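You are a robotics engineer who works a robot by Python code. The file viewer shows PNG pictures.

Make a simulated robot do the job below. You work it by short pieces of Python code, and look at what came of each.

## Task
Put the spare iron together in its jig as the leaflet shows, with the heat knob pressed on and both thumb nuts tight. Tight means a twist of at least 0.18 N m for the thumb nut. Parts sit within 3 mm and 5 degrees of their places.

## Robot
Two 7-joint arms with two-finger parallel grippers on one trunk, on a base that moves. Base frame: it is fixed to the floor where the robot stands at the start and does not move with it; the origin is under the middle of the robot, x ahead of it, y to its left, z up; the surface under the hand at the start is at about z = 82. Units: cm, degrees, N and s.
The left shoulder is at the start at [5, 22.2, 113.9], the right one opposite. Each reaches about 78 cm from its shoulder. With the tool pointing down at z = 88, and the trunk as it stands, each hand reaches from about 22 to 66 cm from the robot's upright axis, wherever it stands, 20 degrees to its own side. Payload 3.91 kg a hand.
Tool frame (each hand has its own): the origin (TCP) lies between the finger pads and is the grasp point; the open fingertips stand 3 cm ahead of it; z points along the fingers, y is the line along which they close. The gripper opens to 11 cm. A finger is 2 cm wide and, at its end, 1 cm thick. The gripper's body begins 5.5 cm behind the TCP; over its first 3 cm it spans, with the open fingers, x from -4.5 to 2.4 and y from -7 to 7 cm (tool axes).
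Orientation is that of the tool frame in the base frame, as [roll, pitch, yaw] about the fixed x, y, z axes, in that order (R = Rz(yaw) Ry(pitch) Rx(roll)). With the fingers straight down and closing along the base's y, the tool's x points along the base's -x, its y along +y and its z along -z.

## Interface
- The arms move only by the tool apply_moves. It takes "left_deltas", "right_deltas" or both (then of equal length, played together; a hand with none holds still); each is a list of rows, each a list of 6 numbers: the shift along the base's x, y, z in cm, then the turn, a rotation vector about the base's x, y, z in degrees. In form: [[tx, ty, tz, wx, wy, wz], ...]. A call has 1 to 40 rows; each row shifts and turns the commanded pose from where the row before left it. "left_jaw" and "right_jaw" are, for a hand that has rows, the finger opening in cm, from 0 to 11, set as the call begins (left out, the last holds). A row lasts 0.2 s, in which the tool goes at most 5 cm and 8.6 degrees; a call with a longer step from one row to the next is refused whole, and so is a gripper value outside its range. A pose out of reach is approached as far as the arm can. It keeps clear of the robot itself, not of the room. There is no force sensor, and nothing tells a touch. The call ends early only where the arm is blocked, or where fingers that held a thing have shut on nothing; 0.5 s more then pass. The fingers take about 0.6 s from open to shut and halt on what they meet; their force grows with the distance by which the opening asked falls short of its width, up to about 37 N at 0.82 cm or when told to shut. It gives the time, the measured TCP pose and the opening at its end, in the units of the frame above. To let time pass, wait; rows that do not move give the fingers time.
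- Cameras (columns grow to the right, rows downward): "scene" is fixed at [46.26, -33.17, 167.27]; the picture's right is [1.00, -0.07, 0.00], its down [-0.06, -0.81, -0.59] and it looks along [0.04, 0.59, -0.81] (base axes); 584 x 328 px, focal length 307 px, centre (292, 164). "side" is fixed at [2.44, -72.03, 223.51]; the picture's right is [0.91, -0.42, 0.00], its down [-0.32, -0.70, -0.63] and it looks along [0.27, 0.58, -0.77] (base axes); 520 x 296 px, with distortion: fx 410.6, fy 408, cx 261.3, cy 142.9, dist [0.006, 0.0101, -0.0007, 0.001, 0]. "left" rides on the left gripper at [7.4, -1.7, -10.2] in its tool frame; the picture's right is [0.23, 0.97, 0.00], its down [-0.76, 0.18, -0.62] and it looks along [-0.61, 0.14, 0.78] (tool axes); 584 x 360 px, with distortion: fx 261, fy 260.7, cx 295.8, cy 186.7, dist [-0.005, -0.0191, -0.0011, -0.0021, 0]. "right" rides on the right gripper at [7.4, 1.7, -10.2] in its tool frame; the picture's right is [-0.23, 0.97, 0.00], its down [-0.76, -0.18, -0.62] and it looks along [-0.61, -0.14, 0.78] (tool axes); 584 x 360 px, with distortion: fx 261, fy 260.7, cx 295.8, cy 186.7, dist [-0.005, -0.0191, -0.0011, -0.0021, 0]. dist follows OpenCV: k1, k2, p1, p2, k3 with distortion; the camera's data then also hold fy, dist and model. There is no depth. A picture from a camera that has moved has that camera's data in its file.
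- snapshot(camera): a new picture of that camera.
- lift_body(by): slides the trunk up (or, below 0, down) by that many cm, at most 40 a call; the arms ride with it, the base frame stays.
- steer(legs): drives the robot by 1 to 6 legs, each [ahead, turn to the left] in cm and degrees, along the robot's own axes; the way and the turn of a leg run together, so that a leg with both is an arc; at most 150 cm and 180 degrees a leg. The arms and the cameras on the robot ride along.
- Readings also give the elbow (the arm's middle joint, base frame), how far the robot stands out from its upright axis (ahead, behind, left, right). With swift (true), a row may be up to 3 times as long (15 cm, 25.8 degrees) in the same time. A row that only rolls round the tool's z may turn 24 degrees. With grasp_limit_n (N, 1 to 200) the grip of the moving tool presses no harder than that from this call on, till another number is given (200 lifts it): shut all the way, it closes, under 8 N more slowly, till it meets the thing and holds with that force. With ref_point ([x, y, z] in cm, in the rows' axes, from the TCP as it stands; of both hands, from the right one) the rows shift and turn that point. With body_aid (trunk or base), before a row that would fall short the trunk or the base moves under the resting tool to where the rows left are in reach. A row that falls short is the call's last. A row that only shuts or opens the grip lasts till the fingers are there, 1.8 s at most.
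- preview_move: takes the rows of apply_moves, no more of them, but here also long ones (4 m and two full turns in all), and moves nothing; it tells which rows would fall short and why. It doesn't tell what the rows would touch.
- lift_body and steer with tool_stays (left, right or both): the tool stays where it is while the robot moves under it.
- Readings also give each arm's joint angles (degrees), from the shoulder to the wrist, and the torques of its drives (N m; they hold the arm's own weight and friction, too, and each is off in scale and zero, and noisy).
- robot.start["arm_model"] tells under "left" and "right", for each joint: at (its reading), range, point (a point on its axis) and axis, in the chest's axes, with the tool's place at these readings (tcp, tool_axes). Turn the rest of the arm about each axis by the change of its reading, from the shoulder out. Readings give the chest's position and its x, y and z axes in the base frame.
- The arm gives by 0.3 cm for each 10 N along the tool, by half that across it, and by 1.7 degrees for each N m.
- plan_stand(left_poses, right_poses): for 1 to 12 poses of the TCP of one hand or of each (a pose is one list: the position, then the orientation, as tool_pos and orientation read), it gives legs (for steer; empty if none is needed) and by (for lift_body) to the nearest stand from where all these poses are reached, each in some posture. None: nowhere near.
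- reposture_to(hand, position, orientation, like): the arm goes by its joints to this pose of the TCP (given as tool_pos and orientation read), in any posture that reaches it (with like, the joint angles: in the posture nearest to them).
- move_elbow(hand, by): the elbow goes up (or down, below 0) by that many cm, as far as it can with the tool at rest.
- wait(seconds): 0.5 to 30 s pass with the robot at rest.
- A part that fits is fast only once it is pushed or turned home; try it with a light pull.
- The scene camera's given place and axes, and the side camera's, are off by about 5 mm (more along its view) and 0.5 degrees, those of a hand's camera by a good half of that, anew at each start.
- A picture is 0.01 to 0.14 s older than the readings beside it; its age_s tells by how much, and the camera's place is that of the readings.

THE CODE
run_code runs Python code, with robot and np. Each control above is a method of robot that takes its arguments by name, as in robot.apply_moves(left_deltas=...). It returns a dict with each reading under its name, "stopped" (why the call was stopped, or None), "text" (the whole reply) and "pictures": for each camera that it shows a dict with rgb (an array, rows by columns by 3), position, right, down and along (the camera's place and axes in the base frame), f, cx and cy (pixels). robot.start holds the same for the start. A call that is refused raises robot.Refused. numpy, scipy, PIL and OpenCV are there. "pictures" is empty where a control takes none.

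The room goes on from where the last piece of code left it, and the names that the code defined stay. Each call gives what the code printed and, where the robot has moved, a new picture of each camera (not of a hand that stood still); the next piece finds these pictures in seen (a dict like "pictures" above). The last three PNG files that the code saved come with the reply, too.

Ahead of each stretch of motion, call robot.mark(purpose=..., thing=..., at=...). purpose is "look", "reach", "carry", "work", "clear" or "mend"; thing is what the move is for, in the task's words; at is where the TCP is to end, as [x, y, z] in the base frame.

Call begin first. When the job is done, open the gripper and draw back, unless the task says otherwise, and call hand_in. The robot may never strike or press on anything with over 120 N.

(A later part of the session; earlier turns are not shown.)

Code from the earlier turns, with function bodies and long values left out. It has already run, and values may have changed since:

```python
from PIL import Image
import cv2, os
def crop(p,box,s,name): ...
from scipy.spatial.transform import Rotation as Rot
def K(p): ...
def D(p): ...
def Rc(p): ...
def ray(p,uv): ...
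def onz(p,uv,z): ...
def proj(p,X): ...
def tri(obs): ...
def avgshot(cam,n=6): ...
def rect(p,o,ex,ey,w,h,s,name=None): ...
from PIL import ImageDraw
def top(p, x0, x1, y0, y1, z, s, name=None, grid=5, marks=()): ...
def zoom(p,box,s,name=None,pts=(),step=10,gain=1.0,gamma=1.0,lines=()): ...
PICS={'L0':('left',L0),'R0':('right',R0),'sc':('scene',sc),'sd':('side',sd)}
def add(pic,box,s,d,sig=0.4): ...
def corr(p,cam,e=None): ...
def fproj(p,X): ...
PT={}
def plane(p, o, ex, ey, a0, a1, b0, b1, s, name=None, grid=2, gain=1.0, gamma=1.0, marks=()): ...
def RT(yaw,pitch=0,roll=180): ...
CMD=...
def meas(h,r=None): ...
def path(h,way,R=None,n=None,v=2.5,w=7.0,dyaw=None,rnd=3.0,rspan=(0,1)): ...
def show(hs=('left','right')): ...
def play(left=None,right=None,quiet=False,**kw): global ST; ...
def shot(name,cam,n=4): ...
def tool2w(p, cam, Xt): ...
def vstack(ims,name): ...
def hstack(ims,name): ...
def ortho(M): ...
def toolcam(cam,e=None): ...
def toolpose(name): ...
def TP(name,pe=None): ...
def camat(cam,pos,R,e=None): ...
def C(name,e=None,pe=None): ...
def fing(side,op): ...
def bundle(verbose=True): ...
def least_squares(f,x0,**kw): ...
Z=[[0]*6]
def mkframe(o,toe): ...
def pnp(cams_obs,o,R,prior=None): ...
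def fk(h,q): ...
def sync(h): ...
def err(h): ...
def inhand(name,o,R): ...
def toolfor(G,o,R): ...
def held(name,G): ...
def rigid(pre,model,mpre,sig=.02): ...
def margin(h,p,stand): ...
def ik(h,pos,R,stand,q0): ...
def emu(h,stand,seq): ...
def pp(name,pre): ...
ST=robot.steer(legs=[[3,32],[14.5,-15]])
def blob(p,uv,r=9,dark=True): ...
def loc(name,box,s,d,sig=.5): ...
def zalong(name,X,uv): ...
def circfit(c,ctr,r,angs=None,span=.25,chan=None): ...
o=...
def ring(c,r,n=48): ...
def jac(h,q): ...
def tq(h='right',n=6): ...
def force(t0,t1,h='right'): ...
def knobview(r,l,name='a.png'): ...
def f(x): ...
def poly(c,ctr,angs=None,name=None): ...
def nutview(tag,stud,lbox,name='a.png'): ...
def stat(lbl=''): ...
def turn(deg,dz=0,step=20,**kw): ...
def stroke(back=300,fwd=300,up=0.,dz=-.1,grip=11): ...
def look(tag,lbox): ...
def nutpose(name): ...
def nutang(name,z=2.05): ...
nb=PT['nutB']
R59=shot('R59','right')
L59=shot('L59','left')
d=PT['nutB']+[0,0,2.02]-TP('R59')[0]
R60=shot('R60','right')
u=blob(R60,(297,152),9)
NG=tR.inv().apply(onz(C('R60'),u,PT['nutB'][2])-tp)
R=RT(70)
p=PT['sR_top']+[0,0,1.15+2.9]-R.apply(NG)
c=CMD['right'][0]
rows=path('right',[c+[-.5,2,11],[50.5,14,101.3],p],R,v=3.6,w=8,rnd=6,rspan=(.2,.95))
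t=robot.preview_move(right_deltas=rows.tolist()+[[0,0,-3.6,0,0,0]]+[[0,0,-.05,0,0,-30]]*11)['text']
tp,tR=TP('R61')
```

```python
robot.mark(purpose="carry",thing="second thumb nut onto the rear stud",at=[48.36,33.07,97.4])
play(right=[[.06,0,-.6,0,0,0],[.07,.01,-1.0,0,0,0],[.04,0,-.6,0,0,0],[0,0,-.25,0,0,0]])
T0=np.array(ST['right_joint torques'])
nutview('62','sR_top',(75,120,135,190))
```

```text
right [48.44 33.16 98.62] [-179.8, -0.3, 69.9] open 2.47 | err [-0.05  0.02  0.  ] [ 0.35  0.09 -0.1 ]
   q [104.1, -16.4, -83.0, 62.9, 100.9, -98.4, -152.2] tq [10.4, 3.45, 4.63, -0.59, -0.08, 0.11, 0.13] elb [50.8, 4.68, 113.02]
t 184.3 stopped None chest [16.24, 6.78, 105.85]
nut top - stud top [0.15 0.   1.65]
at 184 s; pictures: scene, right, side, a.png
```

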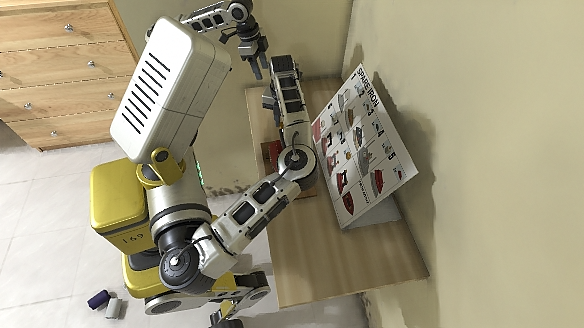

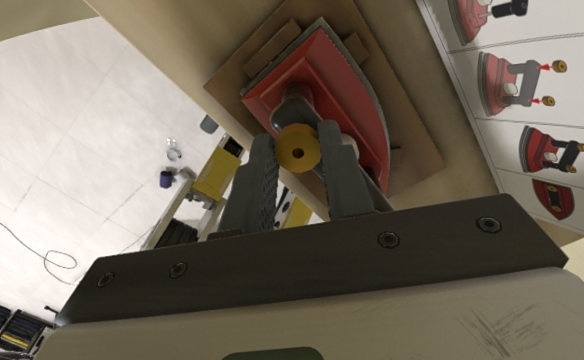

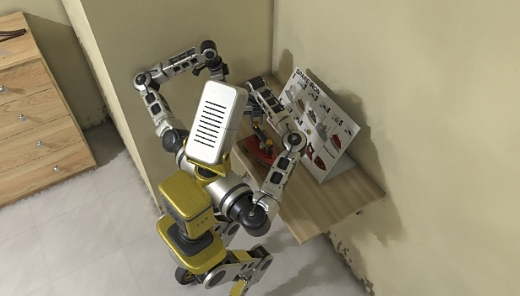

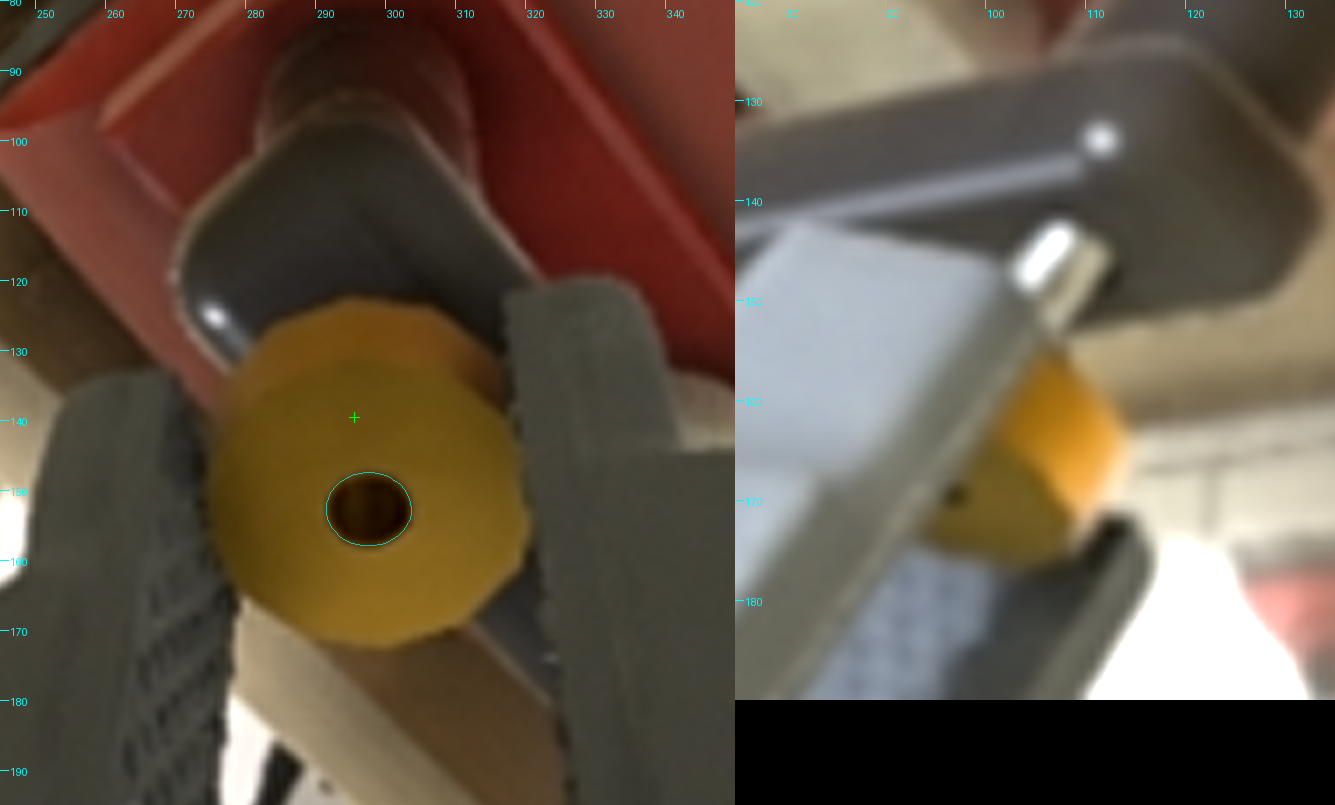

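```python
play(right=[[-.06,0,-.2,0,0,0],[0,0,-.3,0,0,0],[0,0,-.25,0,0,0]],quiet=True);stat('down')
nutview('63','sR_top',(75,120,135,190))
```

```text
down pos [48.42 33.2  97.99] err [-0.01  0.06  0.12] yaw 70.0 lag [0.2 0.3 0. ] j7 -151.9 t7 0.1 F [0.7 1.7 0.6] open 2.47 
nut top - stud top [0.11 0.04 0.97]
at 185 s; pictures: scene, right, side, a.png
```

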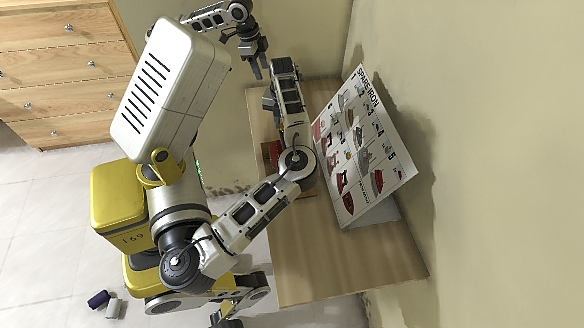

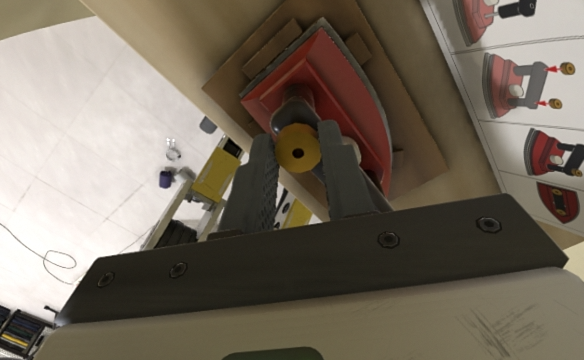

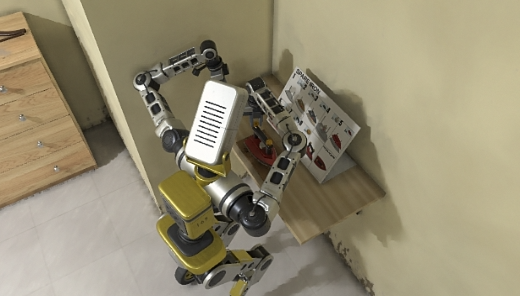

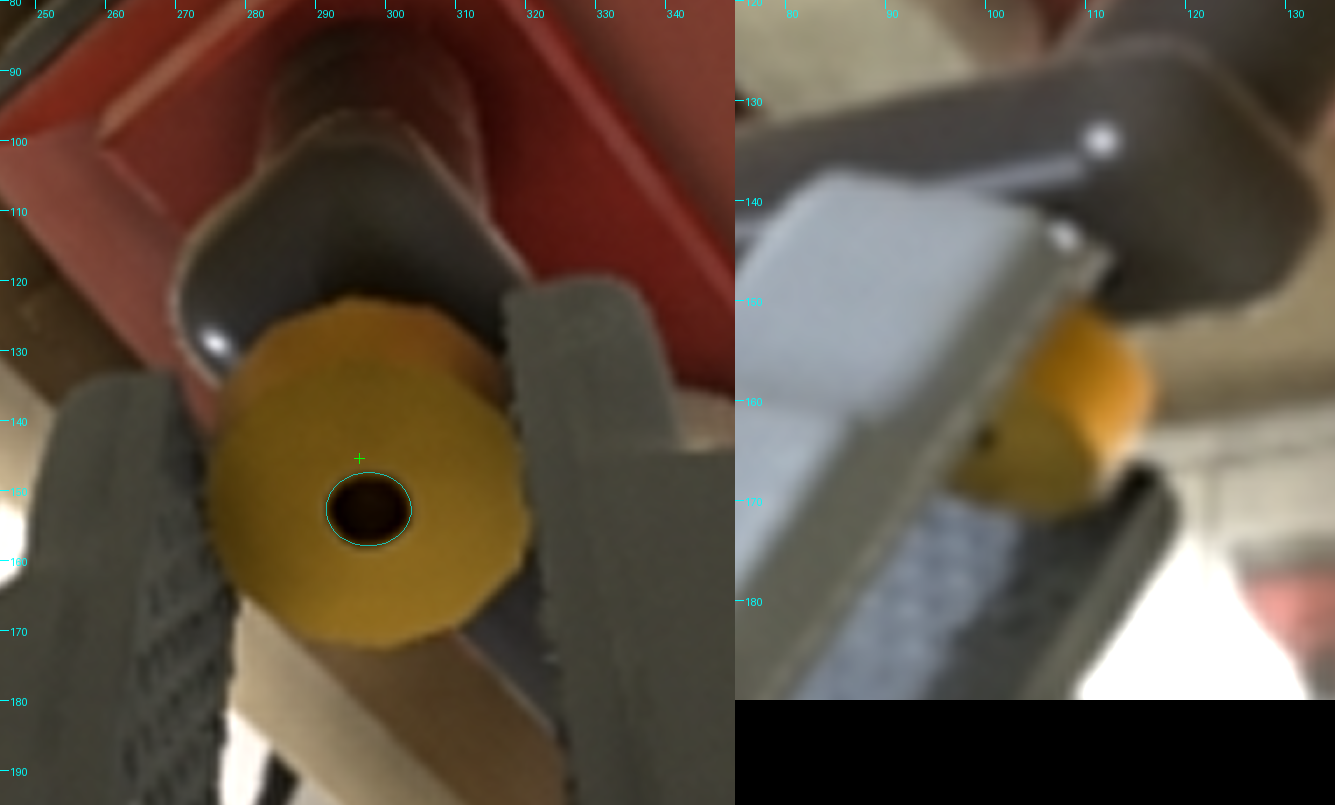

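```python
play(right=[[0,-.02,-.25,0,0,0],[0,0,-.25,0,0,0],[0,0,-.12,0,0,0]],quiet=True);stat('down')
nutview('64','sR_top',(75,120,135,190))
```

```text
down pos [48.35 33.1  97.45] err [-0.08 -0.02  0.2 ] yaw 69.9 lag [ 0.2  0.2 -0.1] j7 -151.7 t7 0.05 F [ 0.9  2.5 -1.7] open 2.47 
nut top - stud top [ 0.04 -0.01  0.43]
at 186 s; pictures: scene, right, side, a.png
```

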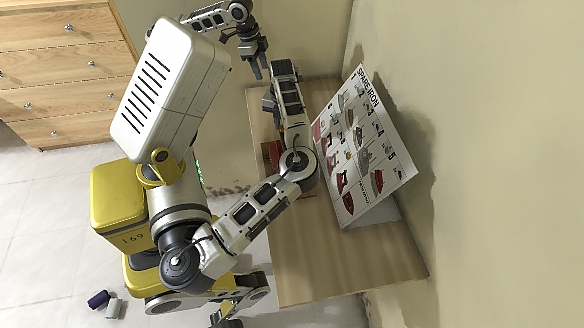

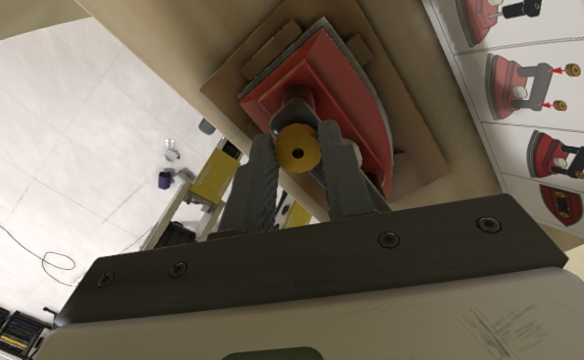

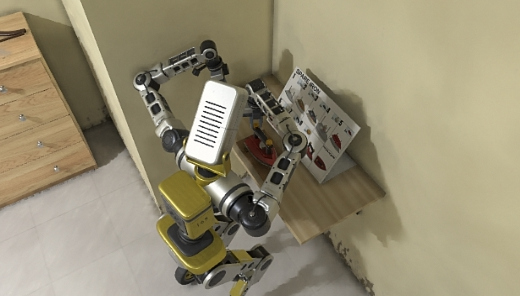

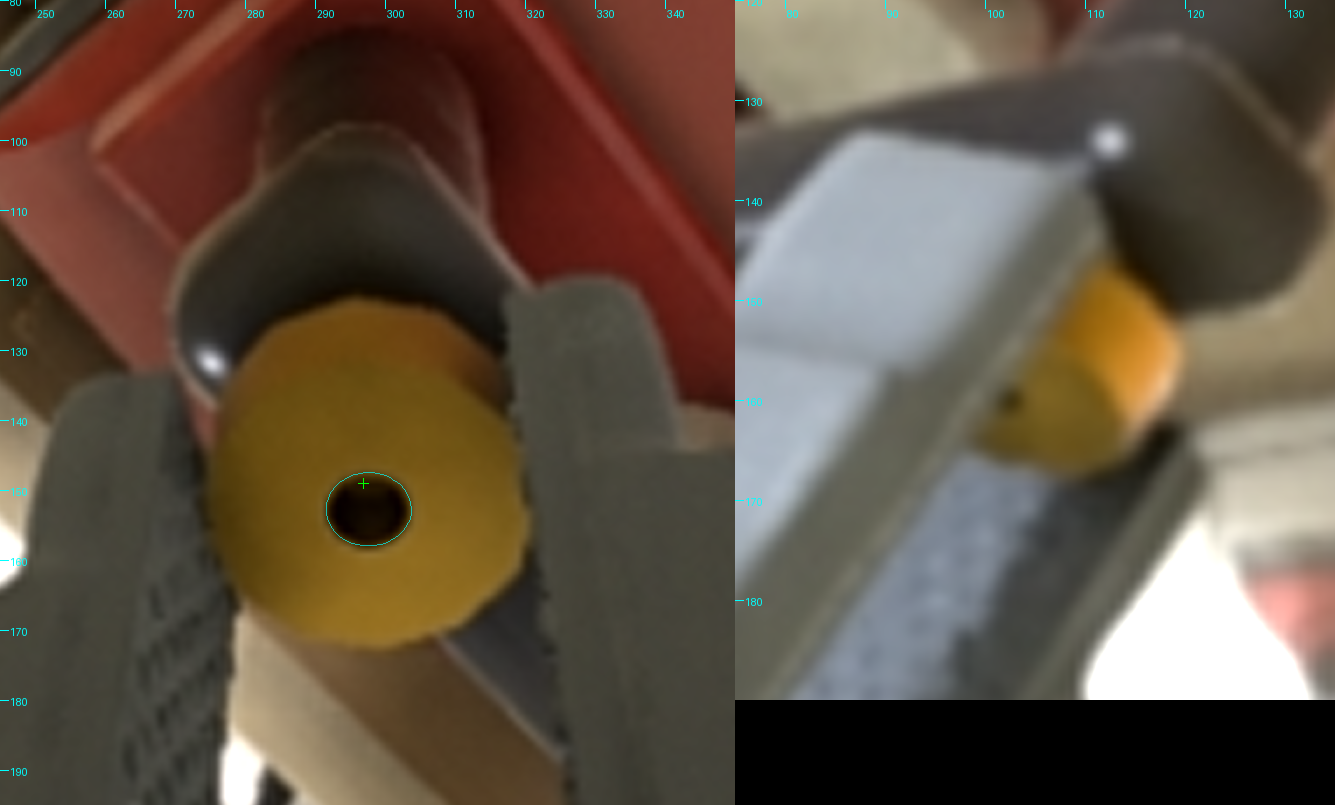

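```python
robot.mark(purpose="work",thing="second thumb nut: screw it down",at=[48.3,33.0,97.1])
def turnc(deg,dz=0,step=20):
    n=int(np.ceil(abs(deg)/step));o=CMD['right'][1].apply(NG);o[2]=0;rows=[]
    for i in range(n):
        o2=Rot.from_euler('z',-deg/n,degrees=True).apply(o);d=o-o2;o=o2
        rows.append([d[0],d[1],dz/n,0,0,-deg/n])
    return play(right=rows,quiet=True)
VIEW=[]
LB=(82,128,132,178)
look('64b',LB)
try:
    turnc(100,-.12);STEP=20
except robot.Refused as e:
    print(e);STEP=8.4;turnc(100,-.12,STEP)
stat('turn')
look('65',LB)
```

```text
turn pos [48.44 32.93 97.42] err [-0.04  0.03  0.29] yaw -29.7 lag [ 0.1 -0.   0.3] j7 -52.8 t7 0.19 F [ 2.1  1.5 -5.5] open 2.47
at 187 s; pictures: scene, right, side, a.png
```

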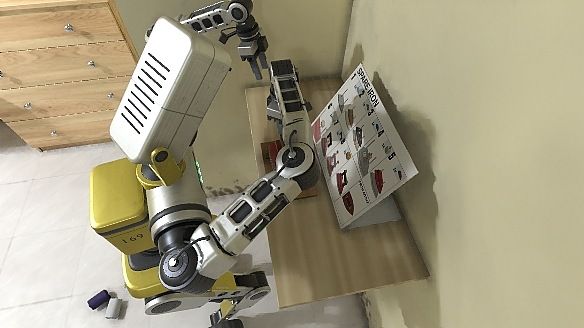

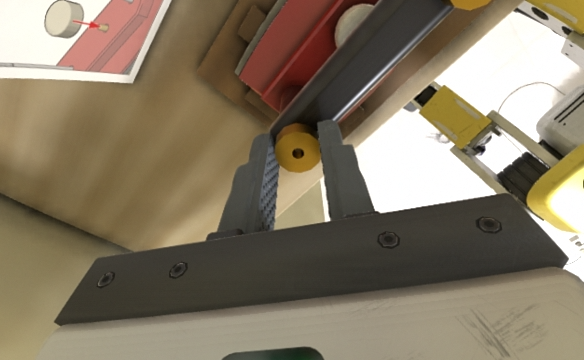

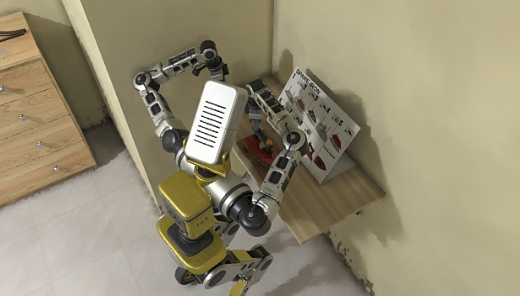

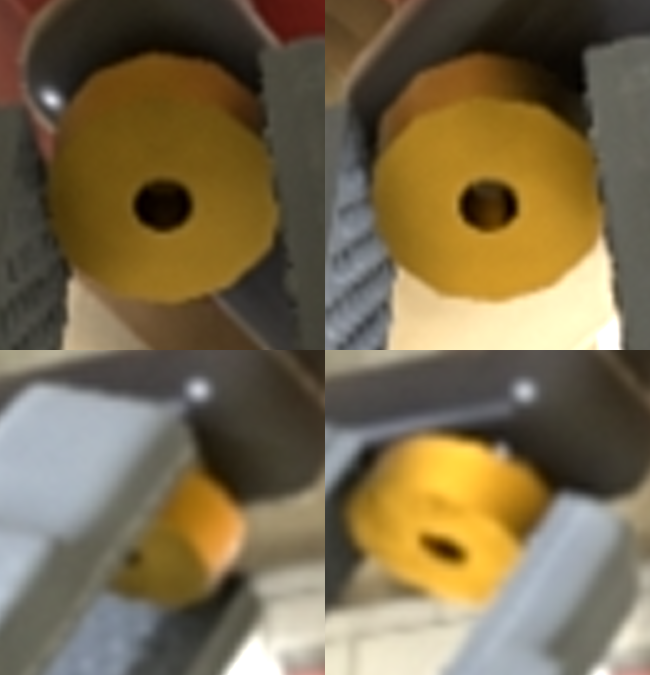

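```python
turnc(220,-.1,STEP);stat('turn')
look('66',LB);print(CMD['right'][0])
```

```text
turn pos [48.37 33.19 97.34] err [0.04 0.06 0.31] yaw 110.1 lag [-0.   0.1  0.1] j7 159.3 t7 0.03 F [ 2.3  2.9 -4.2] open 2.47 
[48.33181232 33.12857806 97.02918728]
at 190 s; pictures: scene, right, side, a.png
```

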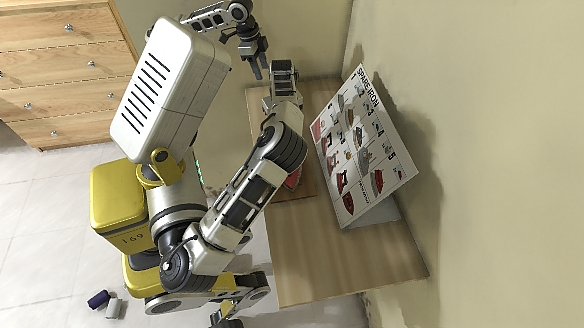

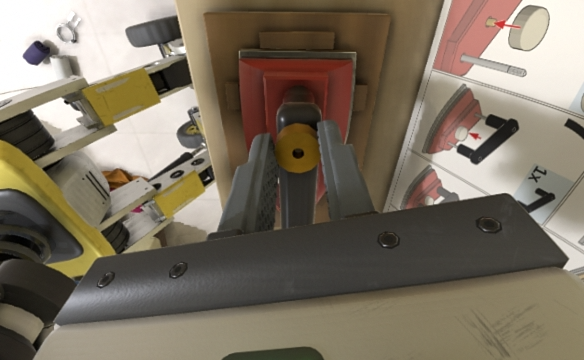

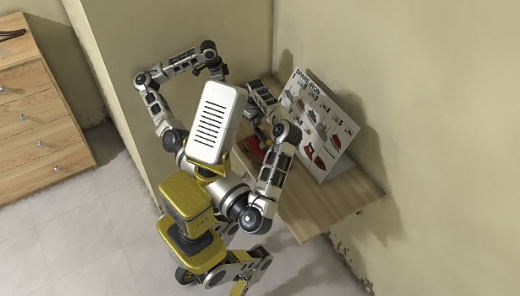

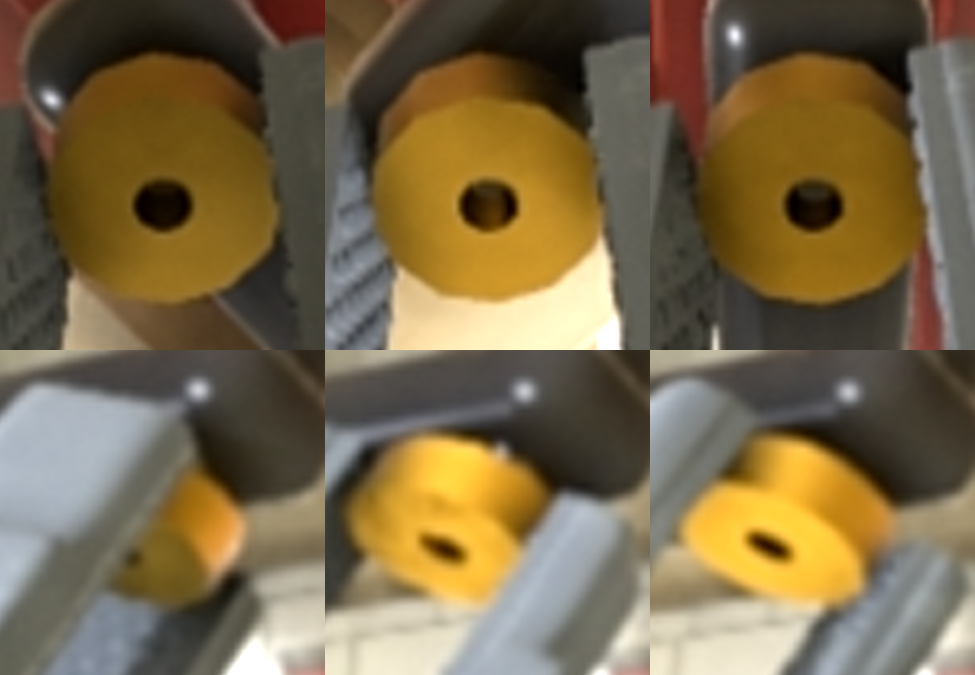

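```python
play(right=Z,right_jaw=3.7,quiet=True)
d=np.array([48.35,32.99,97.08])-CMD['right'][0];n=14
play(right=[[*(d/n),0,0,325/n]]*n,quiet=True);stat(' back')
play(right=Z,right_jaw=0,grasp_limit_n=11,quiet=True);stat(' grip')
turn(330,-.1);stat('turn');look('67',LB)
if not ST['stopped']:
    stroke(330,330,up=.08,dz=-.1);look('68',LB)
```

```text
back pos [48.29 33.16 97.26] err [-0.06  0.17  0.18] yaw 75.1 lag [ 0.  -0.3  0.1] j7 -156.4 t7 0.03 F [-1.  -0.2  0.8] open 3.67 
 grip pos [48.28 33.15 97.25] err [-0.07  0.16  0.17] yaw 75.3 lag [ 0.  -0.2  0.3] j7 -156.5 t7 0.11 F [-0.9 -0.2  0.7] open 2.4 
turn pos [48.38 33.   97.08] err [0.03 0.01 0.1 ] yaw 104.6 lag [ 0.2  0.1 -0.4] j7 165.0 t7 0.12 F [1.6 1.3 0.3] open 2.39 
 back pos [48.32 33.05 96.99] err [-0.03  0.06 -0.07] yaw 75.1 lag [-0.1  0.   0.1] j7 -156.5 t7 0.01 F [-0.6  0.5  0.2] open 3.68 
 grip pos [48.31 33.06 97.02] err [-0.04  0.07 -0.04] yaw 75.1 lag [-0.1  0.   0.1] j7 -156.6 t7 0.01 F [-0.9  0.2  1.5] open 2.55 
turn pos [48.43 32.91 96.85] err [ 0.08 -0.08 -0.11] yaw 104.7 lag [ 0.1  0.2 -0.3] j7 165.6 t7 0.14 F [1.7 4.  1.5] open 2.37
at 208 s; pictures: scene, right, side, a.png
```

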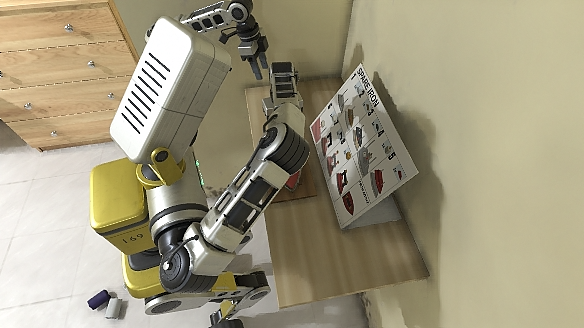

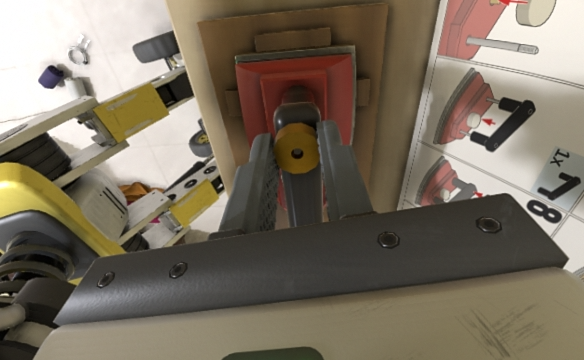

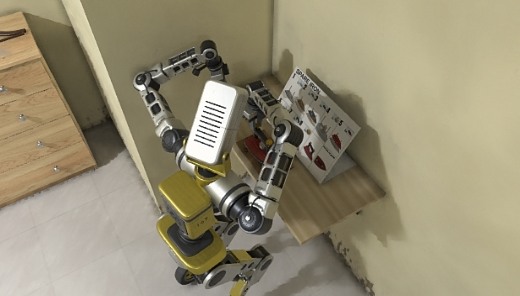

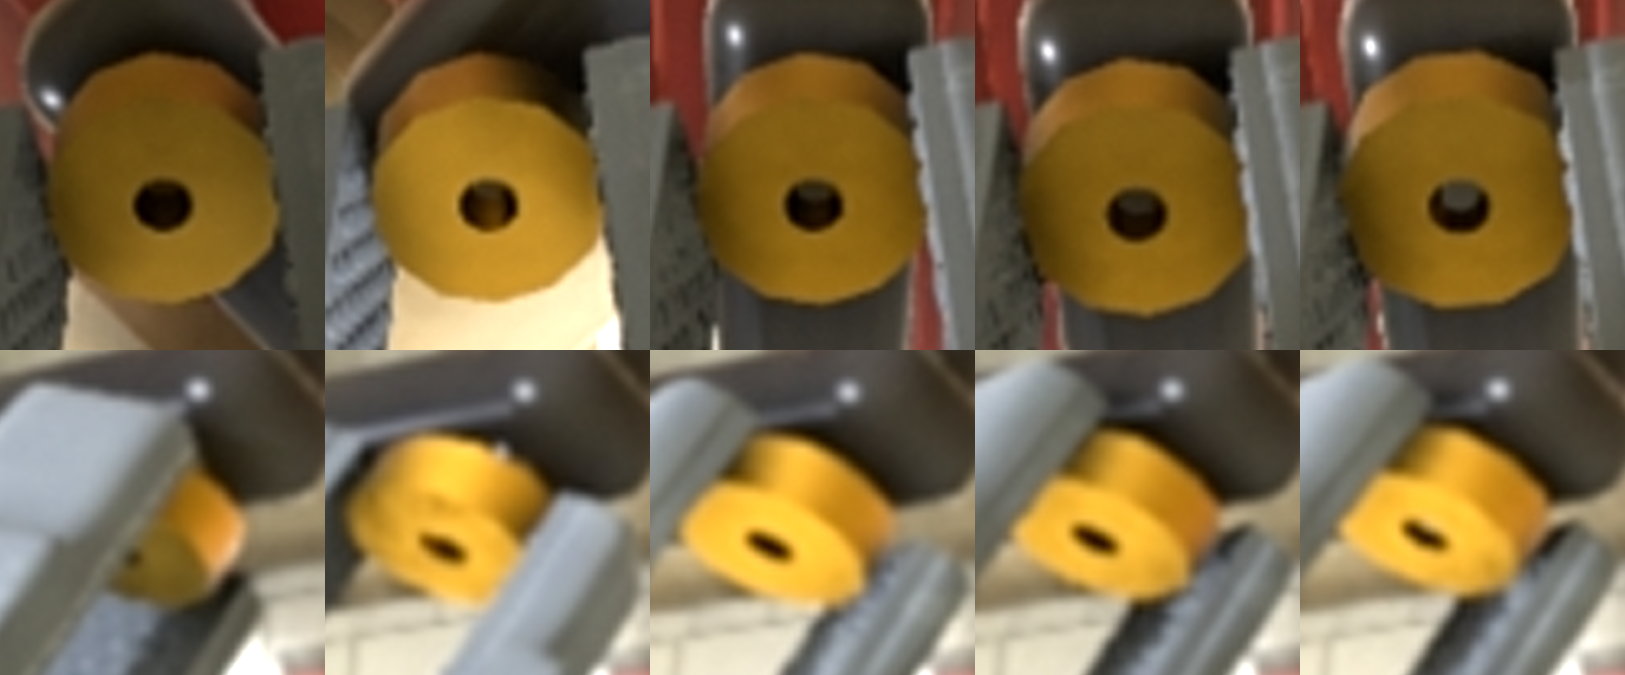

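```python
stroke(330,330,up=.3,dz=-.07);look('69',LB)
```

```text
back pos [48.35 33.09 97.16] err [ 0.   0.1 -0.1] yaw 75.2 lag [-0.  -0.1  0.2] j7 -156.3 t7 0.11 F [-0.7  0.1 -0.4] open 3.67 
 grip pos [48.33 33.09 97.15] err [-0.02  0.1  -0.11] yaw 75.2 lag [0.  0.  0.2] j7 -156.4 t7 0.11 F [-0.3 -0.   0.6] open 2.5 
turn pos [48.33 33.07 97.11] err [-0.02  0.08 -0.08] yaw 104.7 lag [-0.2  0.3 -0.3] j7 165.4 t7 0.17 F [1.4 4.6 2.9] open 2.4 
at 217 s; pictures: scene, side, a.png
```

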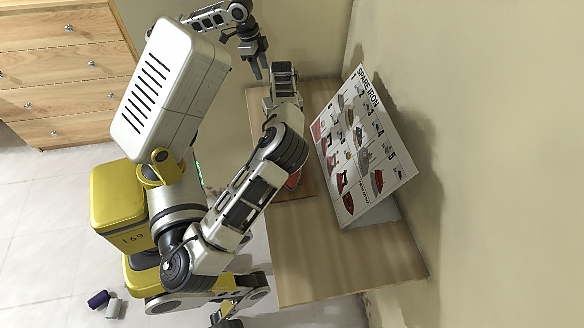

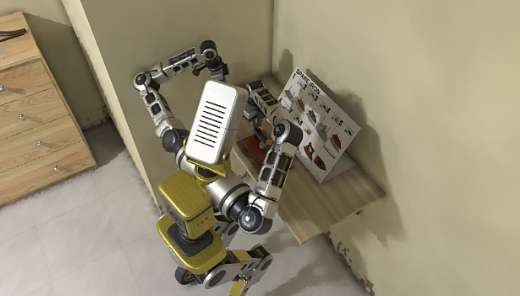

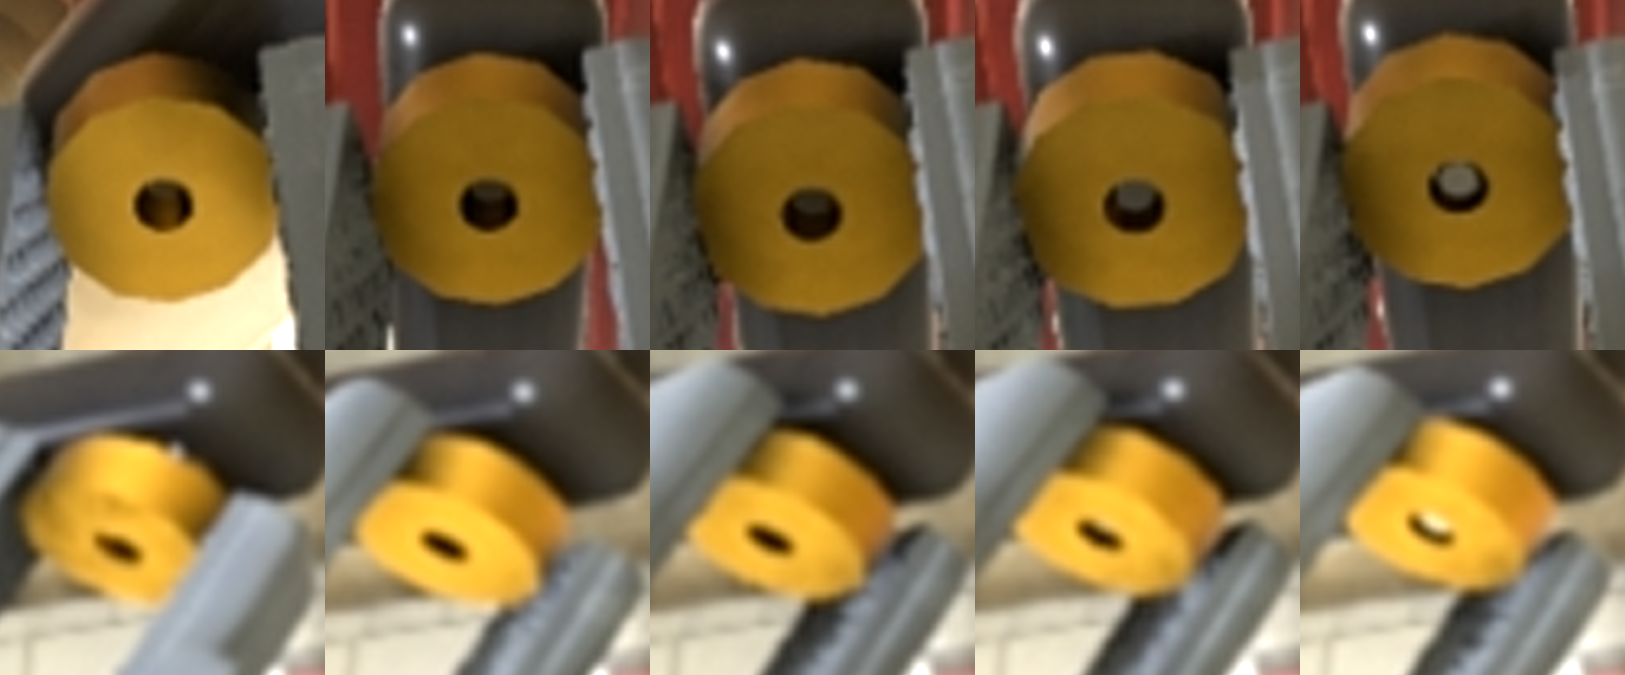

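```python
names=[k for k in PICS if k.startswith('R')]
print(names[-30:])
for k in names[-26:]:
    s=PICS[k][1]['st'];print(k,s['right_tool_pos'] if 'right_tool_pos' in s else [v for kk,v in s.items() if 'right' in kk and 'pos' in kk],s['right_orientation'][2],s['right_opening'],s['right_joint torques'][6])
```

```text
['R45', 'R46', 'R47', 'R48', 'R49', 'R50', 'R50b', 'R51', 'R52', 'R53', 'R54', 'R55', 'R56', 'Rt0', 'Rt1', 'Rt2', 'R57', 'R58', 'R59', 'R60', 'R61', 'R62', 'R63', 'R64', 'R64b', 'R65', 'R66', 'R67', 'R68', 'R69']
R49 [49.54, 22.66, 97.28] 137.5 2.31 0.14
R50 [49.56, 22.63, 97.11] 137.6 2.51 0.16
R50b [49.56, 22.63, 97.11] 137.6 2.51 0.16
R51 [49.42, 22.68, 96.94] 107.8 2.37 0.16
R52 [49.54, 22.5, 96.77] 107.7 2.37 0.12
R53 [49.49, 22.79, 96.95] 107.9 2.47 0.17
R54 [49.54, 22.8, 96.97] 107.7 3.66 0.15
R55 [49.48, 22.7, 97.09] 78.2 2.5 0.04
R56 [49.5, 22.71, 97.09] 66.1 2.42 0.16
Rt0 [49.53, 22.74, 97.09] 58.7 2.36 0.0
Rt1 [49.53, 22.72, 97.09] 52.4 2.33 0.4
Rt2 [49.53, 22.72, 97.09] 45.3 2.28 0.48
R57 [49.53, 22.72, 97.09] 45.3 2.28 0.48
R58 [49.59, 22.74, 97.18] 44.9 4.53 0.14
R59 [54.02, -12.56, 88.07] 23.1 4.53 0.16
R60 [54.27, -12.5, 85.38] 23.1 2.47 0.07
R61 [48.19, 33.06, 101.12] 70.0 2.47 -0.01
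R62 [48.44, 33.16, 98.62] 69.9 2.47 0.13
R63 [48.42, 33.2, 97.99] 70.0 2.47 0.1
R64 [48.35, 33.1, 97.45] 69.9 2.47 0.05
R64b [48.35, 33.1, 97.45] 69.9 2.47 0.05
R65 [48.44, 32.93, 97.42] -29.7 2.47 0.19
R66 [48.37, 33.19, 97.34] 110.1 2.47 0.03
R67 [48.38, 33.0, 97.08] 104.6 2.39 0.12
R68 [48.43, 32.91, 96.85] 104.7 2.37 0.14
R69 [48.33, 33.07, 97.11] 104.7 2.4 0.17
at 217 s; pictures: none, as the robot has not moved
```

```python
def bore(k,s=14):
    im=np.asarray(PICS[k][0],float);sub=im[135:170,283:312]
    m=(sub[...,0]-sub[...,2]);w=np.clip(np.median(m)*.6-m,0,None)>0
    ys,xs=np.nonzero(w);cx,cy=xs.mean()+283,ys.mean()+135
    M=np.array([[1/s,0,cx-10],[0,1/s,cy-10]])
    o=cv2.warpAffine(im.astype(np.float32),M,(20*s,20*s),flags=cv2.INTER_CUBIC|cv2.WARP_INVERSE_MAP)
    o=Image.fromarray(np.clip(o*1.9,0,255).astype(np.uint8));d=ImageDraw.Draw(o);d.text((4,4),k);d.line([(0,10*s),(20*s,10*s)],fill=(0,255,255));return o
from PIL import ImageDraw
A=[bore(k) for k in('R49','R50','R51','R52','R53','R55')];B=[bore(k) for k in('R66','R67','R68','R69')]
o=Image.new('RGB',(280*6,560))
for i,a in enumerate(A):o.paste(a,(280*i,0))
for i,a in enumerate(B):o.paste(a,(280*i,280))
o.save('a.png')
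```

```text
Traceback (most recent call last):
  File "code92", line 9, in <module>
    A=[bore(k) for k in('R49','R50','R51','R52','R53','R55')];B=[bore(k) for k in('R66','R67','R68','R69')]
       ~~~~^^^
  File "code92", line 2, in bore
    im=np.asarray(PICS[k][0],float);sub=im[135:170,283:312]
ValueError: could not convert string to float: 'right'
at 217 s; pictures: none, as the robot has not moved
```

```python
def bore(k,s=14):
    im=np.asarray(PICS[k][1]['rgb'],float);sub=im[138:165,285:310]
    m=(sub[...,0]-sub[...,2]);w=np.clip(np.median(m)*.6-m,0,None)>0
    ys,xs=np.nonzero(w);cx,cy=xs.mean()+285,ys.mean()+138
    M=np.array([[1/s,0,cx-10],[0,1/s,cy-10]])
    o=cv2.warpAffine(im.astype(np.float32),M,(20*s,20*s),flags=cv2.INTER_CUBIC|cv2.WARP_INVERSE_MAP)
    o=Image.fromarray(np.clip(o*1.9,0,255).astype(np.uint8));d=ImageDraw.Draw(o);d.text((4,4),k);d.line([(0,10*s),(20*s,10*s)],fill=(0,255,255));return o
A=[bore(k) for k in('R49','R50','R51','R52','R53','R55')];B=[bore(k) for k in('R66','R67','R68','R69')]
o=Image.new('RGB',(280*6,560))
for i,a in enumerate(A):o.paste(a,(280*i,0))
for i,a in enumerate(B):o.paste(a,(280*i,280))
o.save('a.png')
```

```text
at 217 s; pictures: a.png
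```

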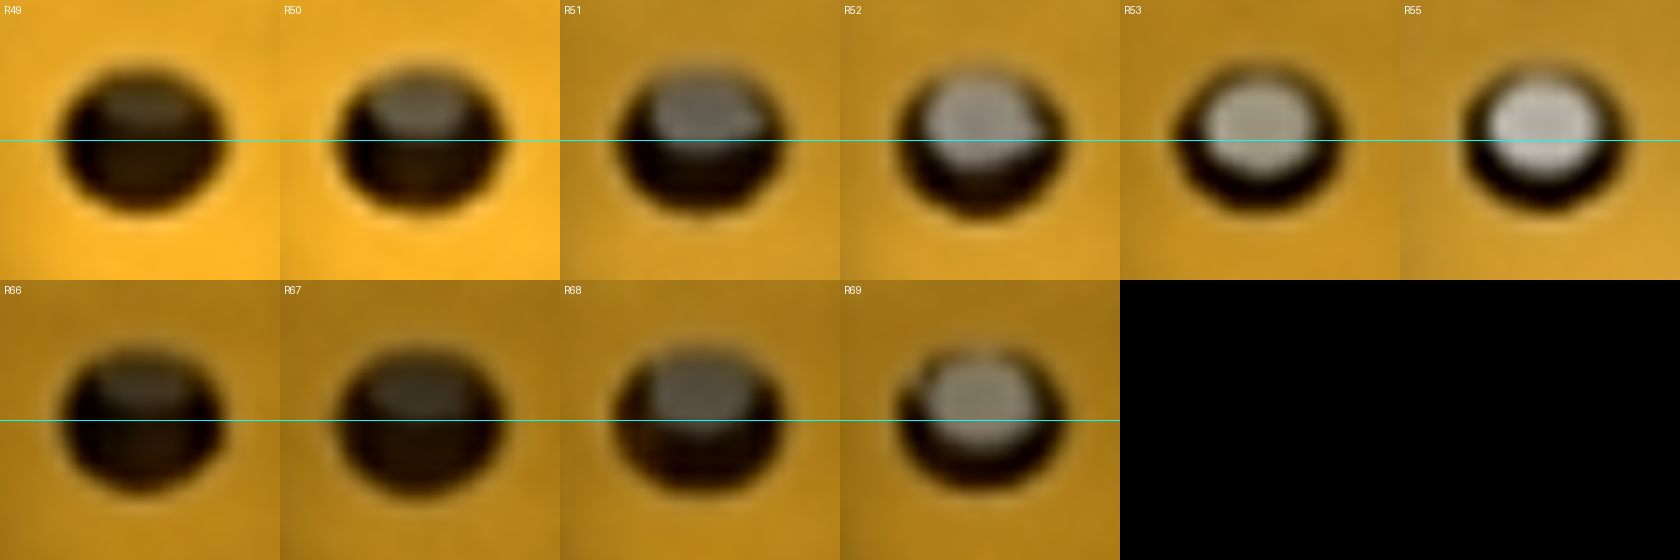

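```python
robot.mark(purpose="work",thing="second thumb nut: tighten it",at=[48.35,33.0,97.1])
stroke(330,80,up=-.08,dz=-.02);look('70',LB);print(nutang('R70'))
first=True;tot=80
for i in range(18):
    kw=dict(right_jaw=0,grasp_limit_n=200) if first else {}
    first=False
    turn(12,-.003,**kw);tot+=12;lag,t7,F=stat('%d'%tot)
    if t7>.29 or ST['stopped']:break
look('71',LB);print(nutang('R71'))
```

```text
back pos [48.39 33.06 97.05] err [ 0.04  0.07 -0.06] yaw 75.0 lag [-0.2  0.1 -0. ] j7 -156.2 t7 0.08 F [-0.8  0.4  0.7] open 3.66 
 grip pos [48.37 33.07 97.05] err [ 0.02  0.08 -0.06] yaw 75.1 lag [-0.1  0.1  0.1] j7 -156.4 t7 0.05 F [-0.7 -0.4  0. ] open 2.51 
turn pos [48.39 33.03 97.03] err [ 0.04  0.04 -0.06] yaw -5.2 lag [ 0.   0.1 -0.2] j7 -76.8 t7 0.12 F [-0.3  0.   1. ] open 2.51 
yaw -5.2 nut 2.0 rel 7.2 open 2.51 (fit 0.0199/0.0229)
92 pos [48.39 33.03 97.02] err [ 0.04  0.04 -0.07] yaw -17.0 lag [ 0.2 -0.1 -0. ] j7 -65.0 t7 0.11 F [-0.3  0.5  1.4] open 2.49 
104 pos [48.39 33.02 97.02] err [ 0.04  0.03 -0.06] yaw -28.9 lag [0.1 0.  0.1] j7 -53.1 t7 0.08 F [-0.3  3.3  0.8] open 2.49 
116 pos [48.38 33.01 97.02] err [ 0.03  0.02 -0.06] yaw -41.2 lag [ 0.1  0.  -0.2] j7 -40.9 t7 0.13 F [-0.6  0.5  1.9] open 2.49 
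128 pos [48.37 33.01 97.01] err [ 0.02  0.02 -0.07] yaw -52.9 lag [ 0.2 -0.1  0.1] j7 -29.3 t7 0.13 F [0.  0.9 3.1] open 2.49 
140 pos [48.37 33.01 97.01] err [ 0.02  0.02 -0.07] yaw -65.0 lag [ 0.2 -0.1 -0. ] j7 -17.3 t7 0.08 F [-0.6 -0.5  1.8] open 2.49 
152 pos [48.23 33.17 96.97] err [-0.12  0.18 -0.1 ] yaw -76.8 lag [ 0.1 -0.1  0.2] j7 -5.7 t7 0.2 F [0.1 0.7 1.5] open 2.49 
164 pos [48.22 33.17 96.96] err [-0.13  0.18 -0.11] yaw -88.7 lag [ 0.  -0.1  0.3] j7 6.1 t7 0.21 F [-0.1  0.1  0.7] open 2.49 
176 pos [48.21 33.17 96.96] err [-0.14  0.18 -0.11] yaw -101.3 lag [ 0.1 -0.1 -0.3] j7 18.1 t7 -0.11 F [0.2 0.3 0.9] open 2.36 
188 pos [48.21 33.18 96.96] err [-0.14  0.19 -0.1 ] yaw -112.5 lag [ 0.2 -0.1  0.5] j7 29.3 t7 0.33 F [0.4 0.3 1.2] open 2.34 
yaw -112.4 nut 27.5 rel 19.9 open 2.34 (fit 0.0204/0.0238)
at 229 s; pictures: scene, right, side, a.png
```

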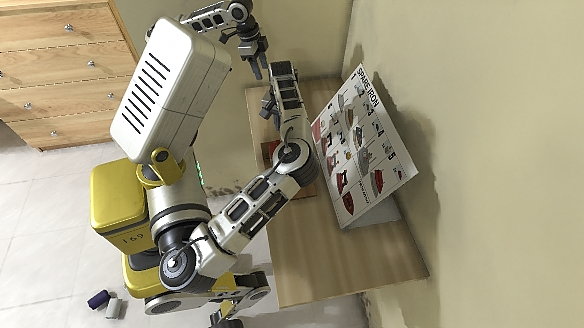

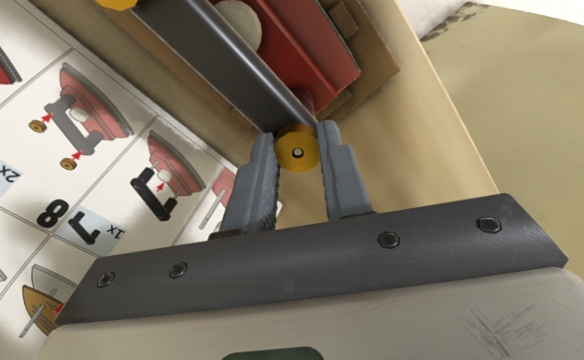

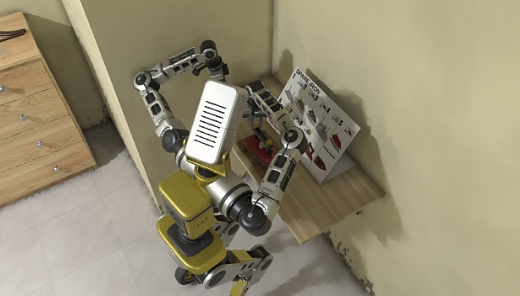

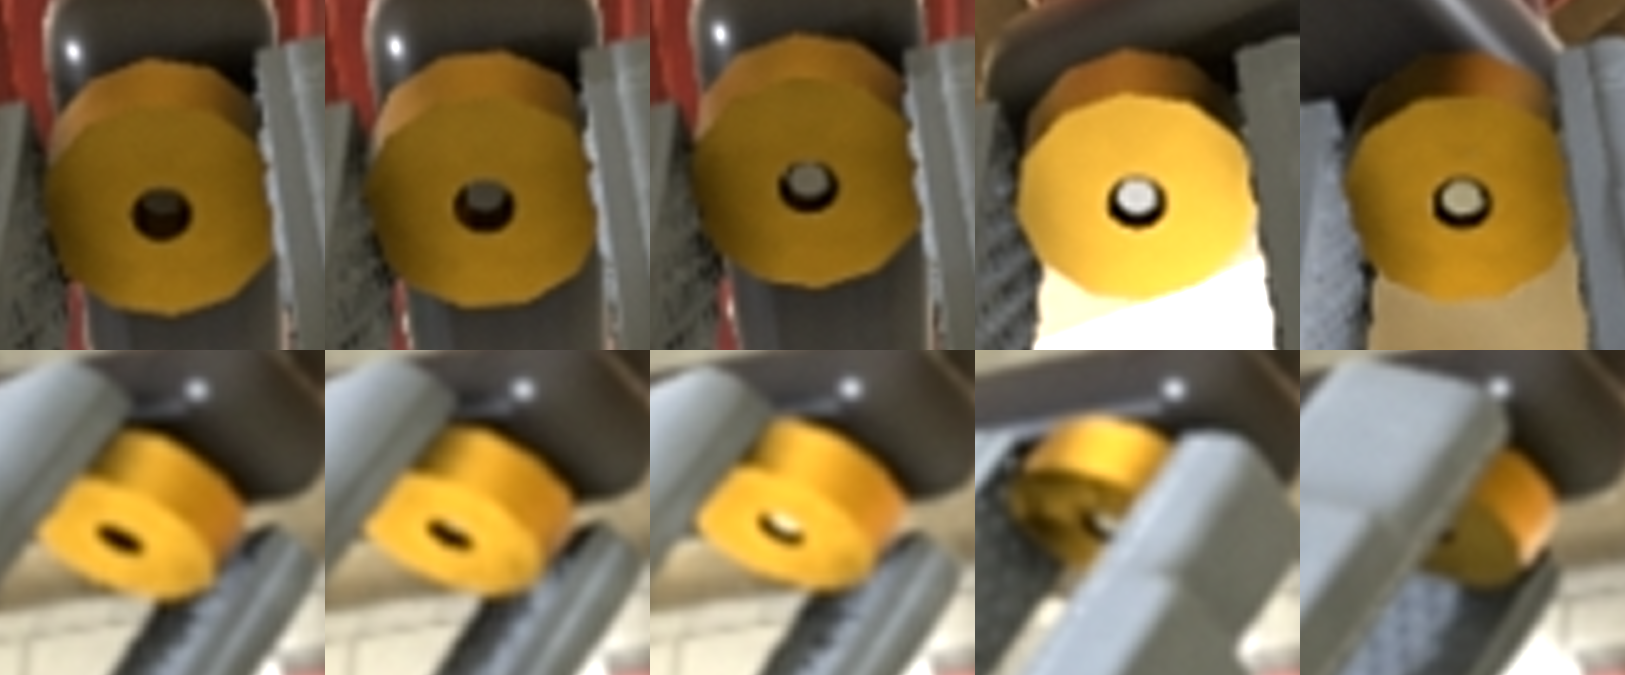

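```python
for i in range(2):
    turn(7);lag,t7,F=stat('more');look('72_%d'%i,LB);print(nutang('R72_%d'%i))
    if t7>.42 or ST['stopped']:break
```

```text
more pos [48.2  33.18 96.96] err [-0.15  0.19 -0.1 ] yaw -119.6 lag [ 0.1 -0.   0.4] j7 36.3 t7 0.34 F [-0.3  0.3  1.7] open 2.33 
yaw -119.6 nut 23.5 rel 23.1 open 2.33 (fit 0.0212/0.0241)
more pos [48.21 33.19 96.96] err [-0.14  0.2  -0.1 ] yaw -126.5 lag [-0.  -0.   0.5] j7 43.1 t7 0.41 F [ 2.1 -0.4  1.2] open 2.33 
yaw -126.5 nut 17.5 rel 24.0 open 2.33 (fit 0.0179/0.0234)
at 230 s; pictures: scene, right, side, a.png
```

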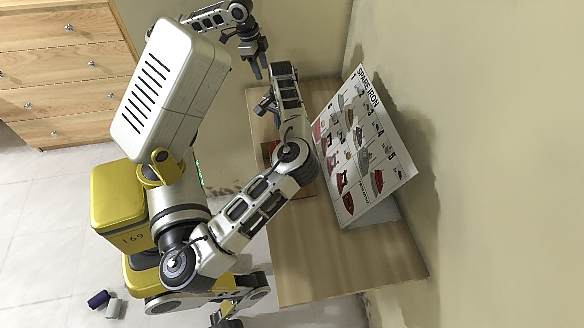

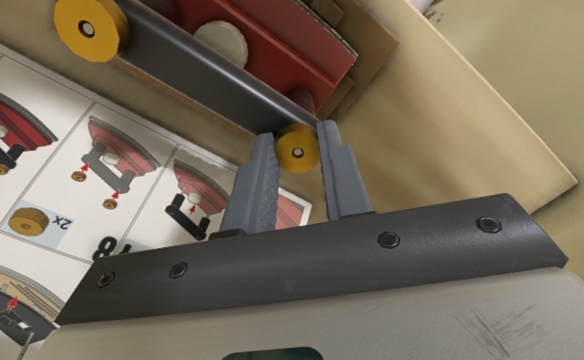

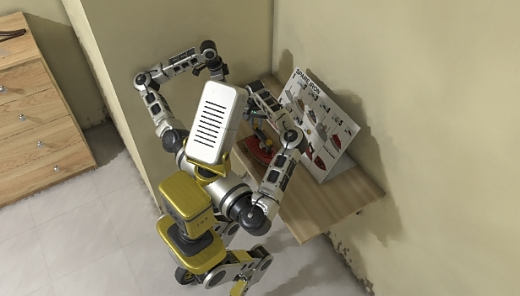

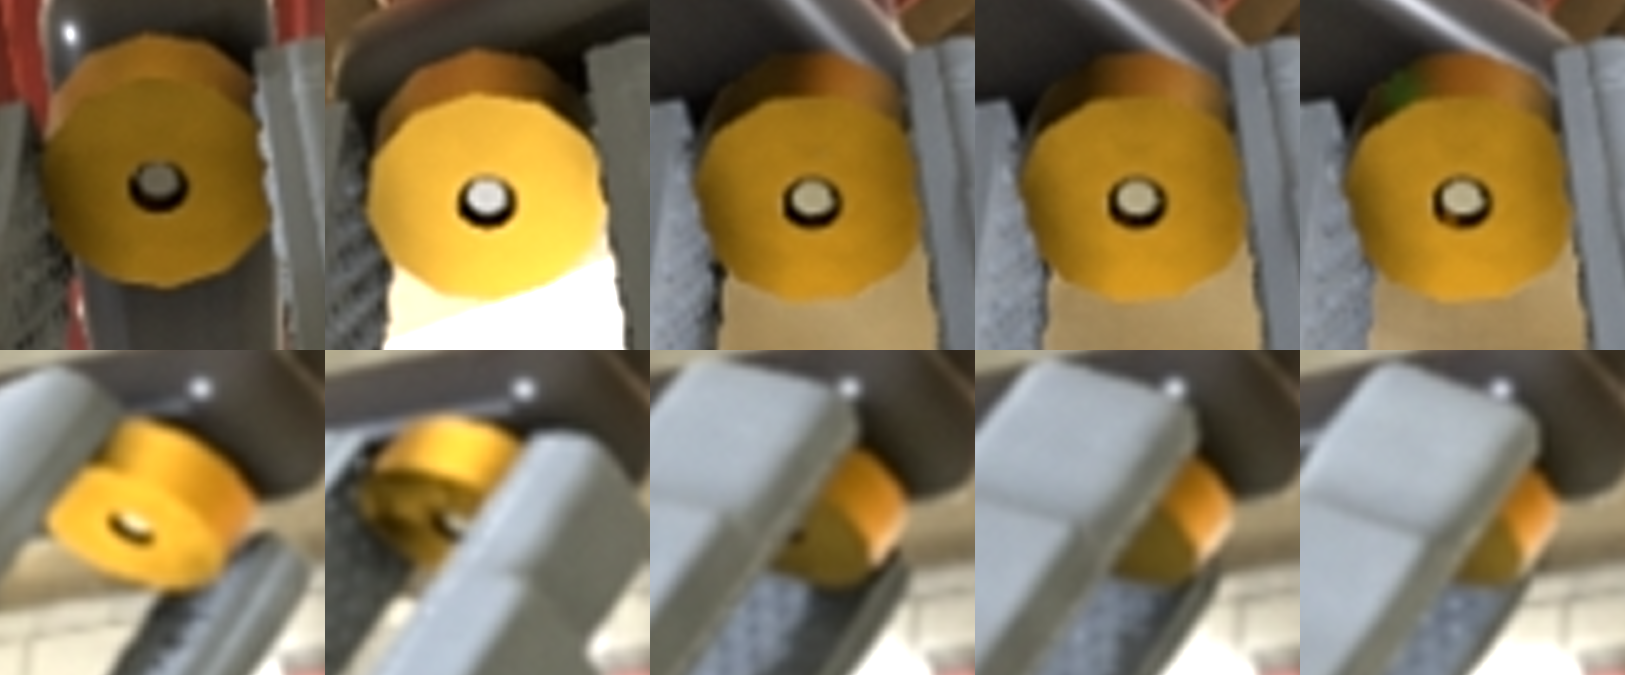

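```python
turn(5);lag,t7,F=stat('more');look('73',LB);print(nutang('R73'))
rows=path('right',[[48.35,32.99,103.5],[47,8,106]],RT(-126.5+60,0),dyaw=65,v=4,rnd=5,rspan=(.25,1))
print(len(rows));print(robot.preview_move(right_deltas=rows.tolist())['text'][:600])
show(['right','left'])
```

```text
more pos [48.21 33.18 96.96] err [-0.14  0.19 -0.1 ] yaw -131.2 lag [-0.  -0.   0.8] j7 47.3 t7 0.47 F [ 0.7 -0.3  2.3] open 2.35 
yaw -131.1 nut 13.0 rel 24.1 open 2.35 (fit 0.0172/0.0233)
16
every row is in reach
right [48.21 33.18 96.96] [-180.0, 0.0, -131.2] open 2.35 | err [-0.14  0.19 -0.1 ] [-0.  -0.   0.8]
   q [111.6, -16.0, -96.0, 64.8, 113.9, -88.3, 47.3] tq [10.72, 3.53, 4.7, -2.92, -0.06, -0.01, 0.47] elb [49.57, 4.1, 115.96]
left [ 42.19  52.96 104.16] [179.9, 13.0, 160.2] open 5.07 | err [ 0.19 -0.04  0.16] [ 0.09 -0.03  0.22]
   q [-42.5, 101.7, 69.6, 107.1, 108.4, -99.3, -5.8] tq [5.22, 6.63, 4.51, -2.11, -0.06, 0.49, 0.02] elb [11.85, 59.12, 111.0]
t 230.4 stopped None chest [16.17, 6.78, 105.84]
at 230 s; pictures: scene, right, side, a.png
```

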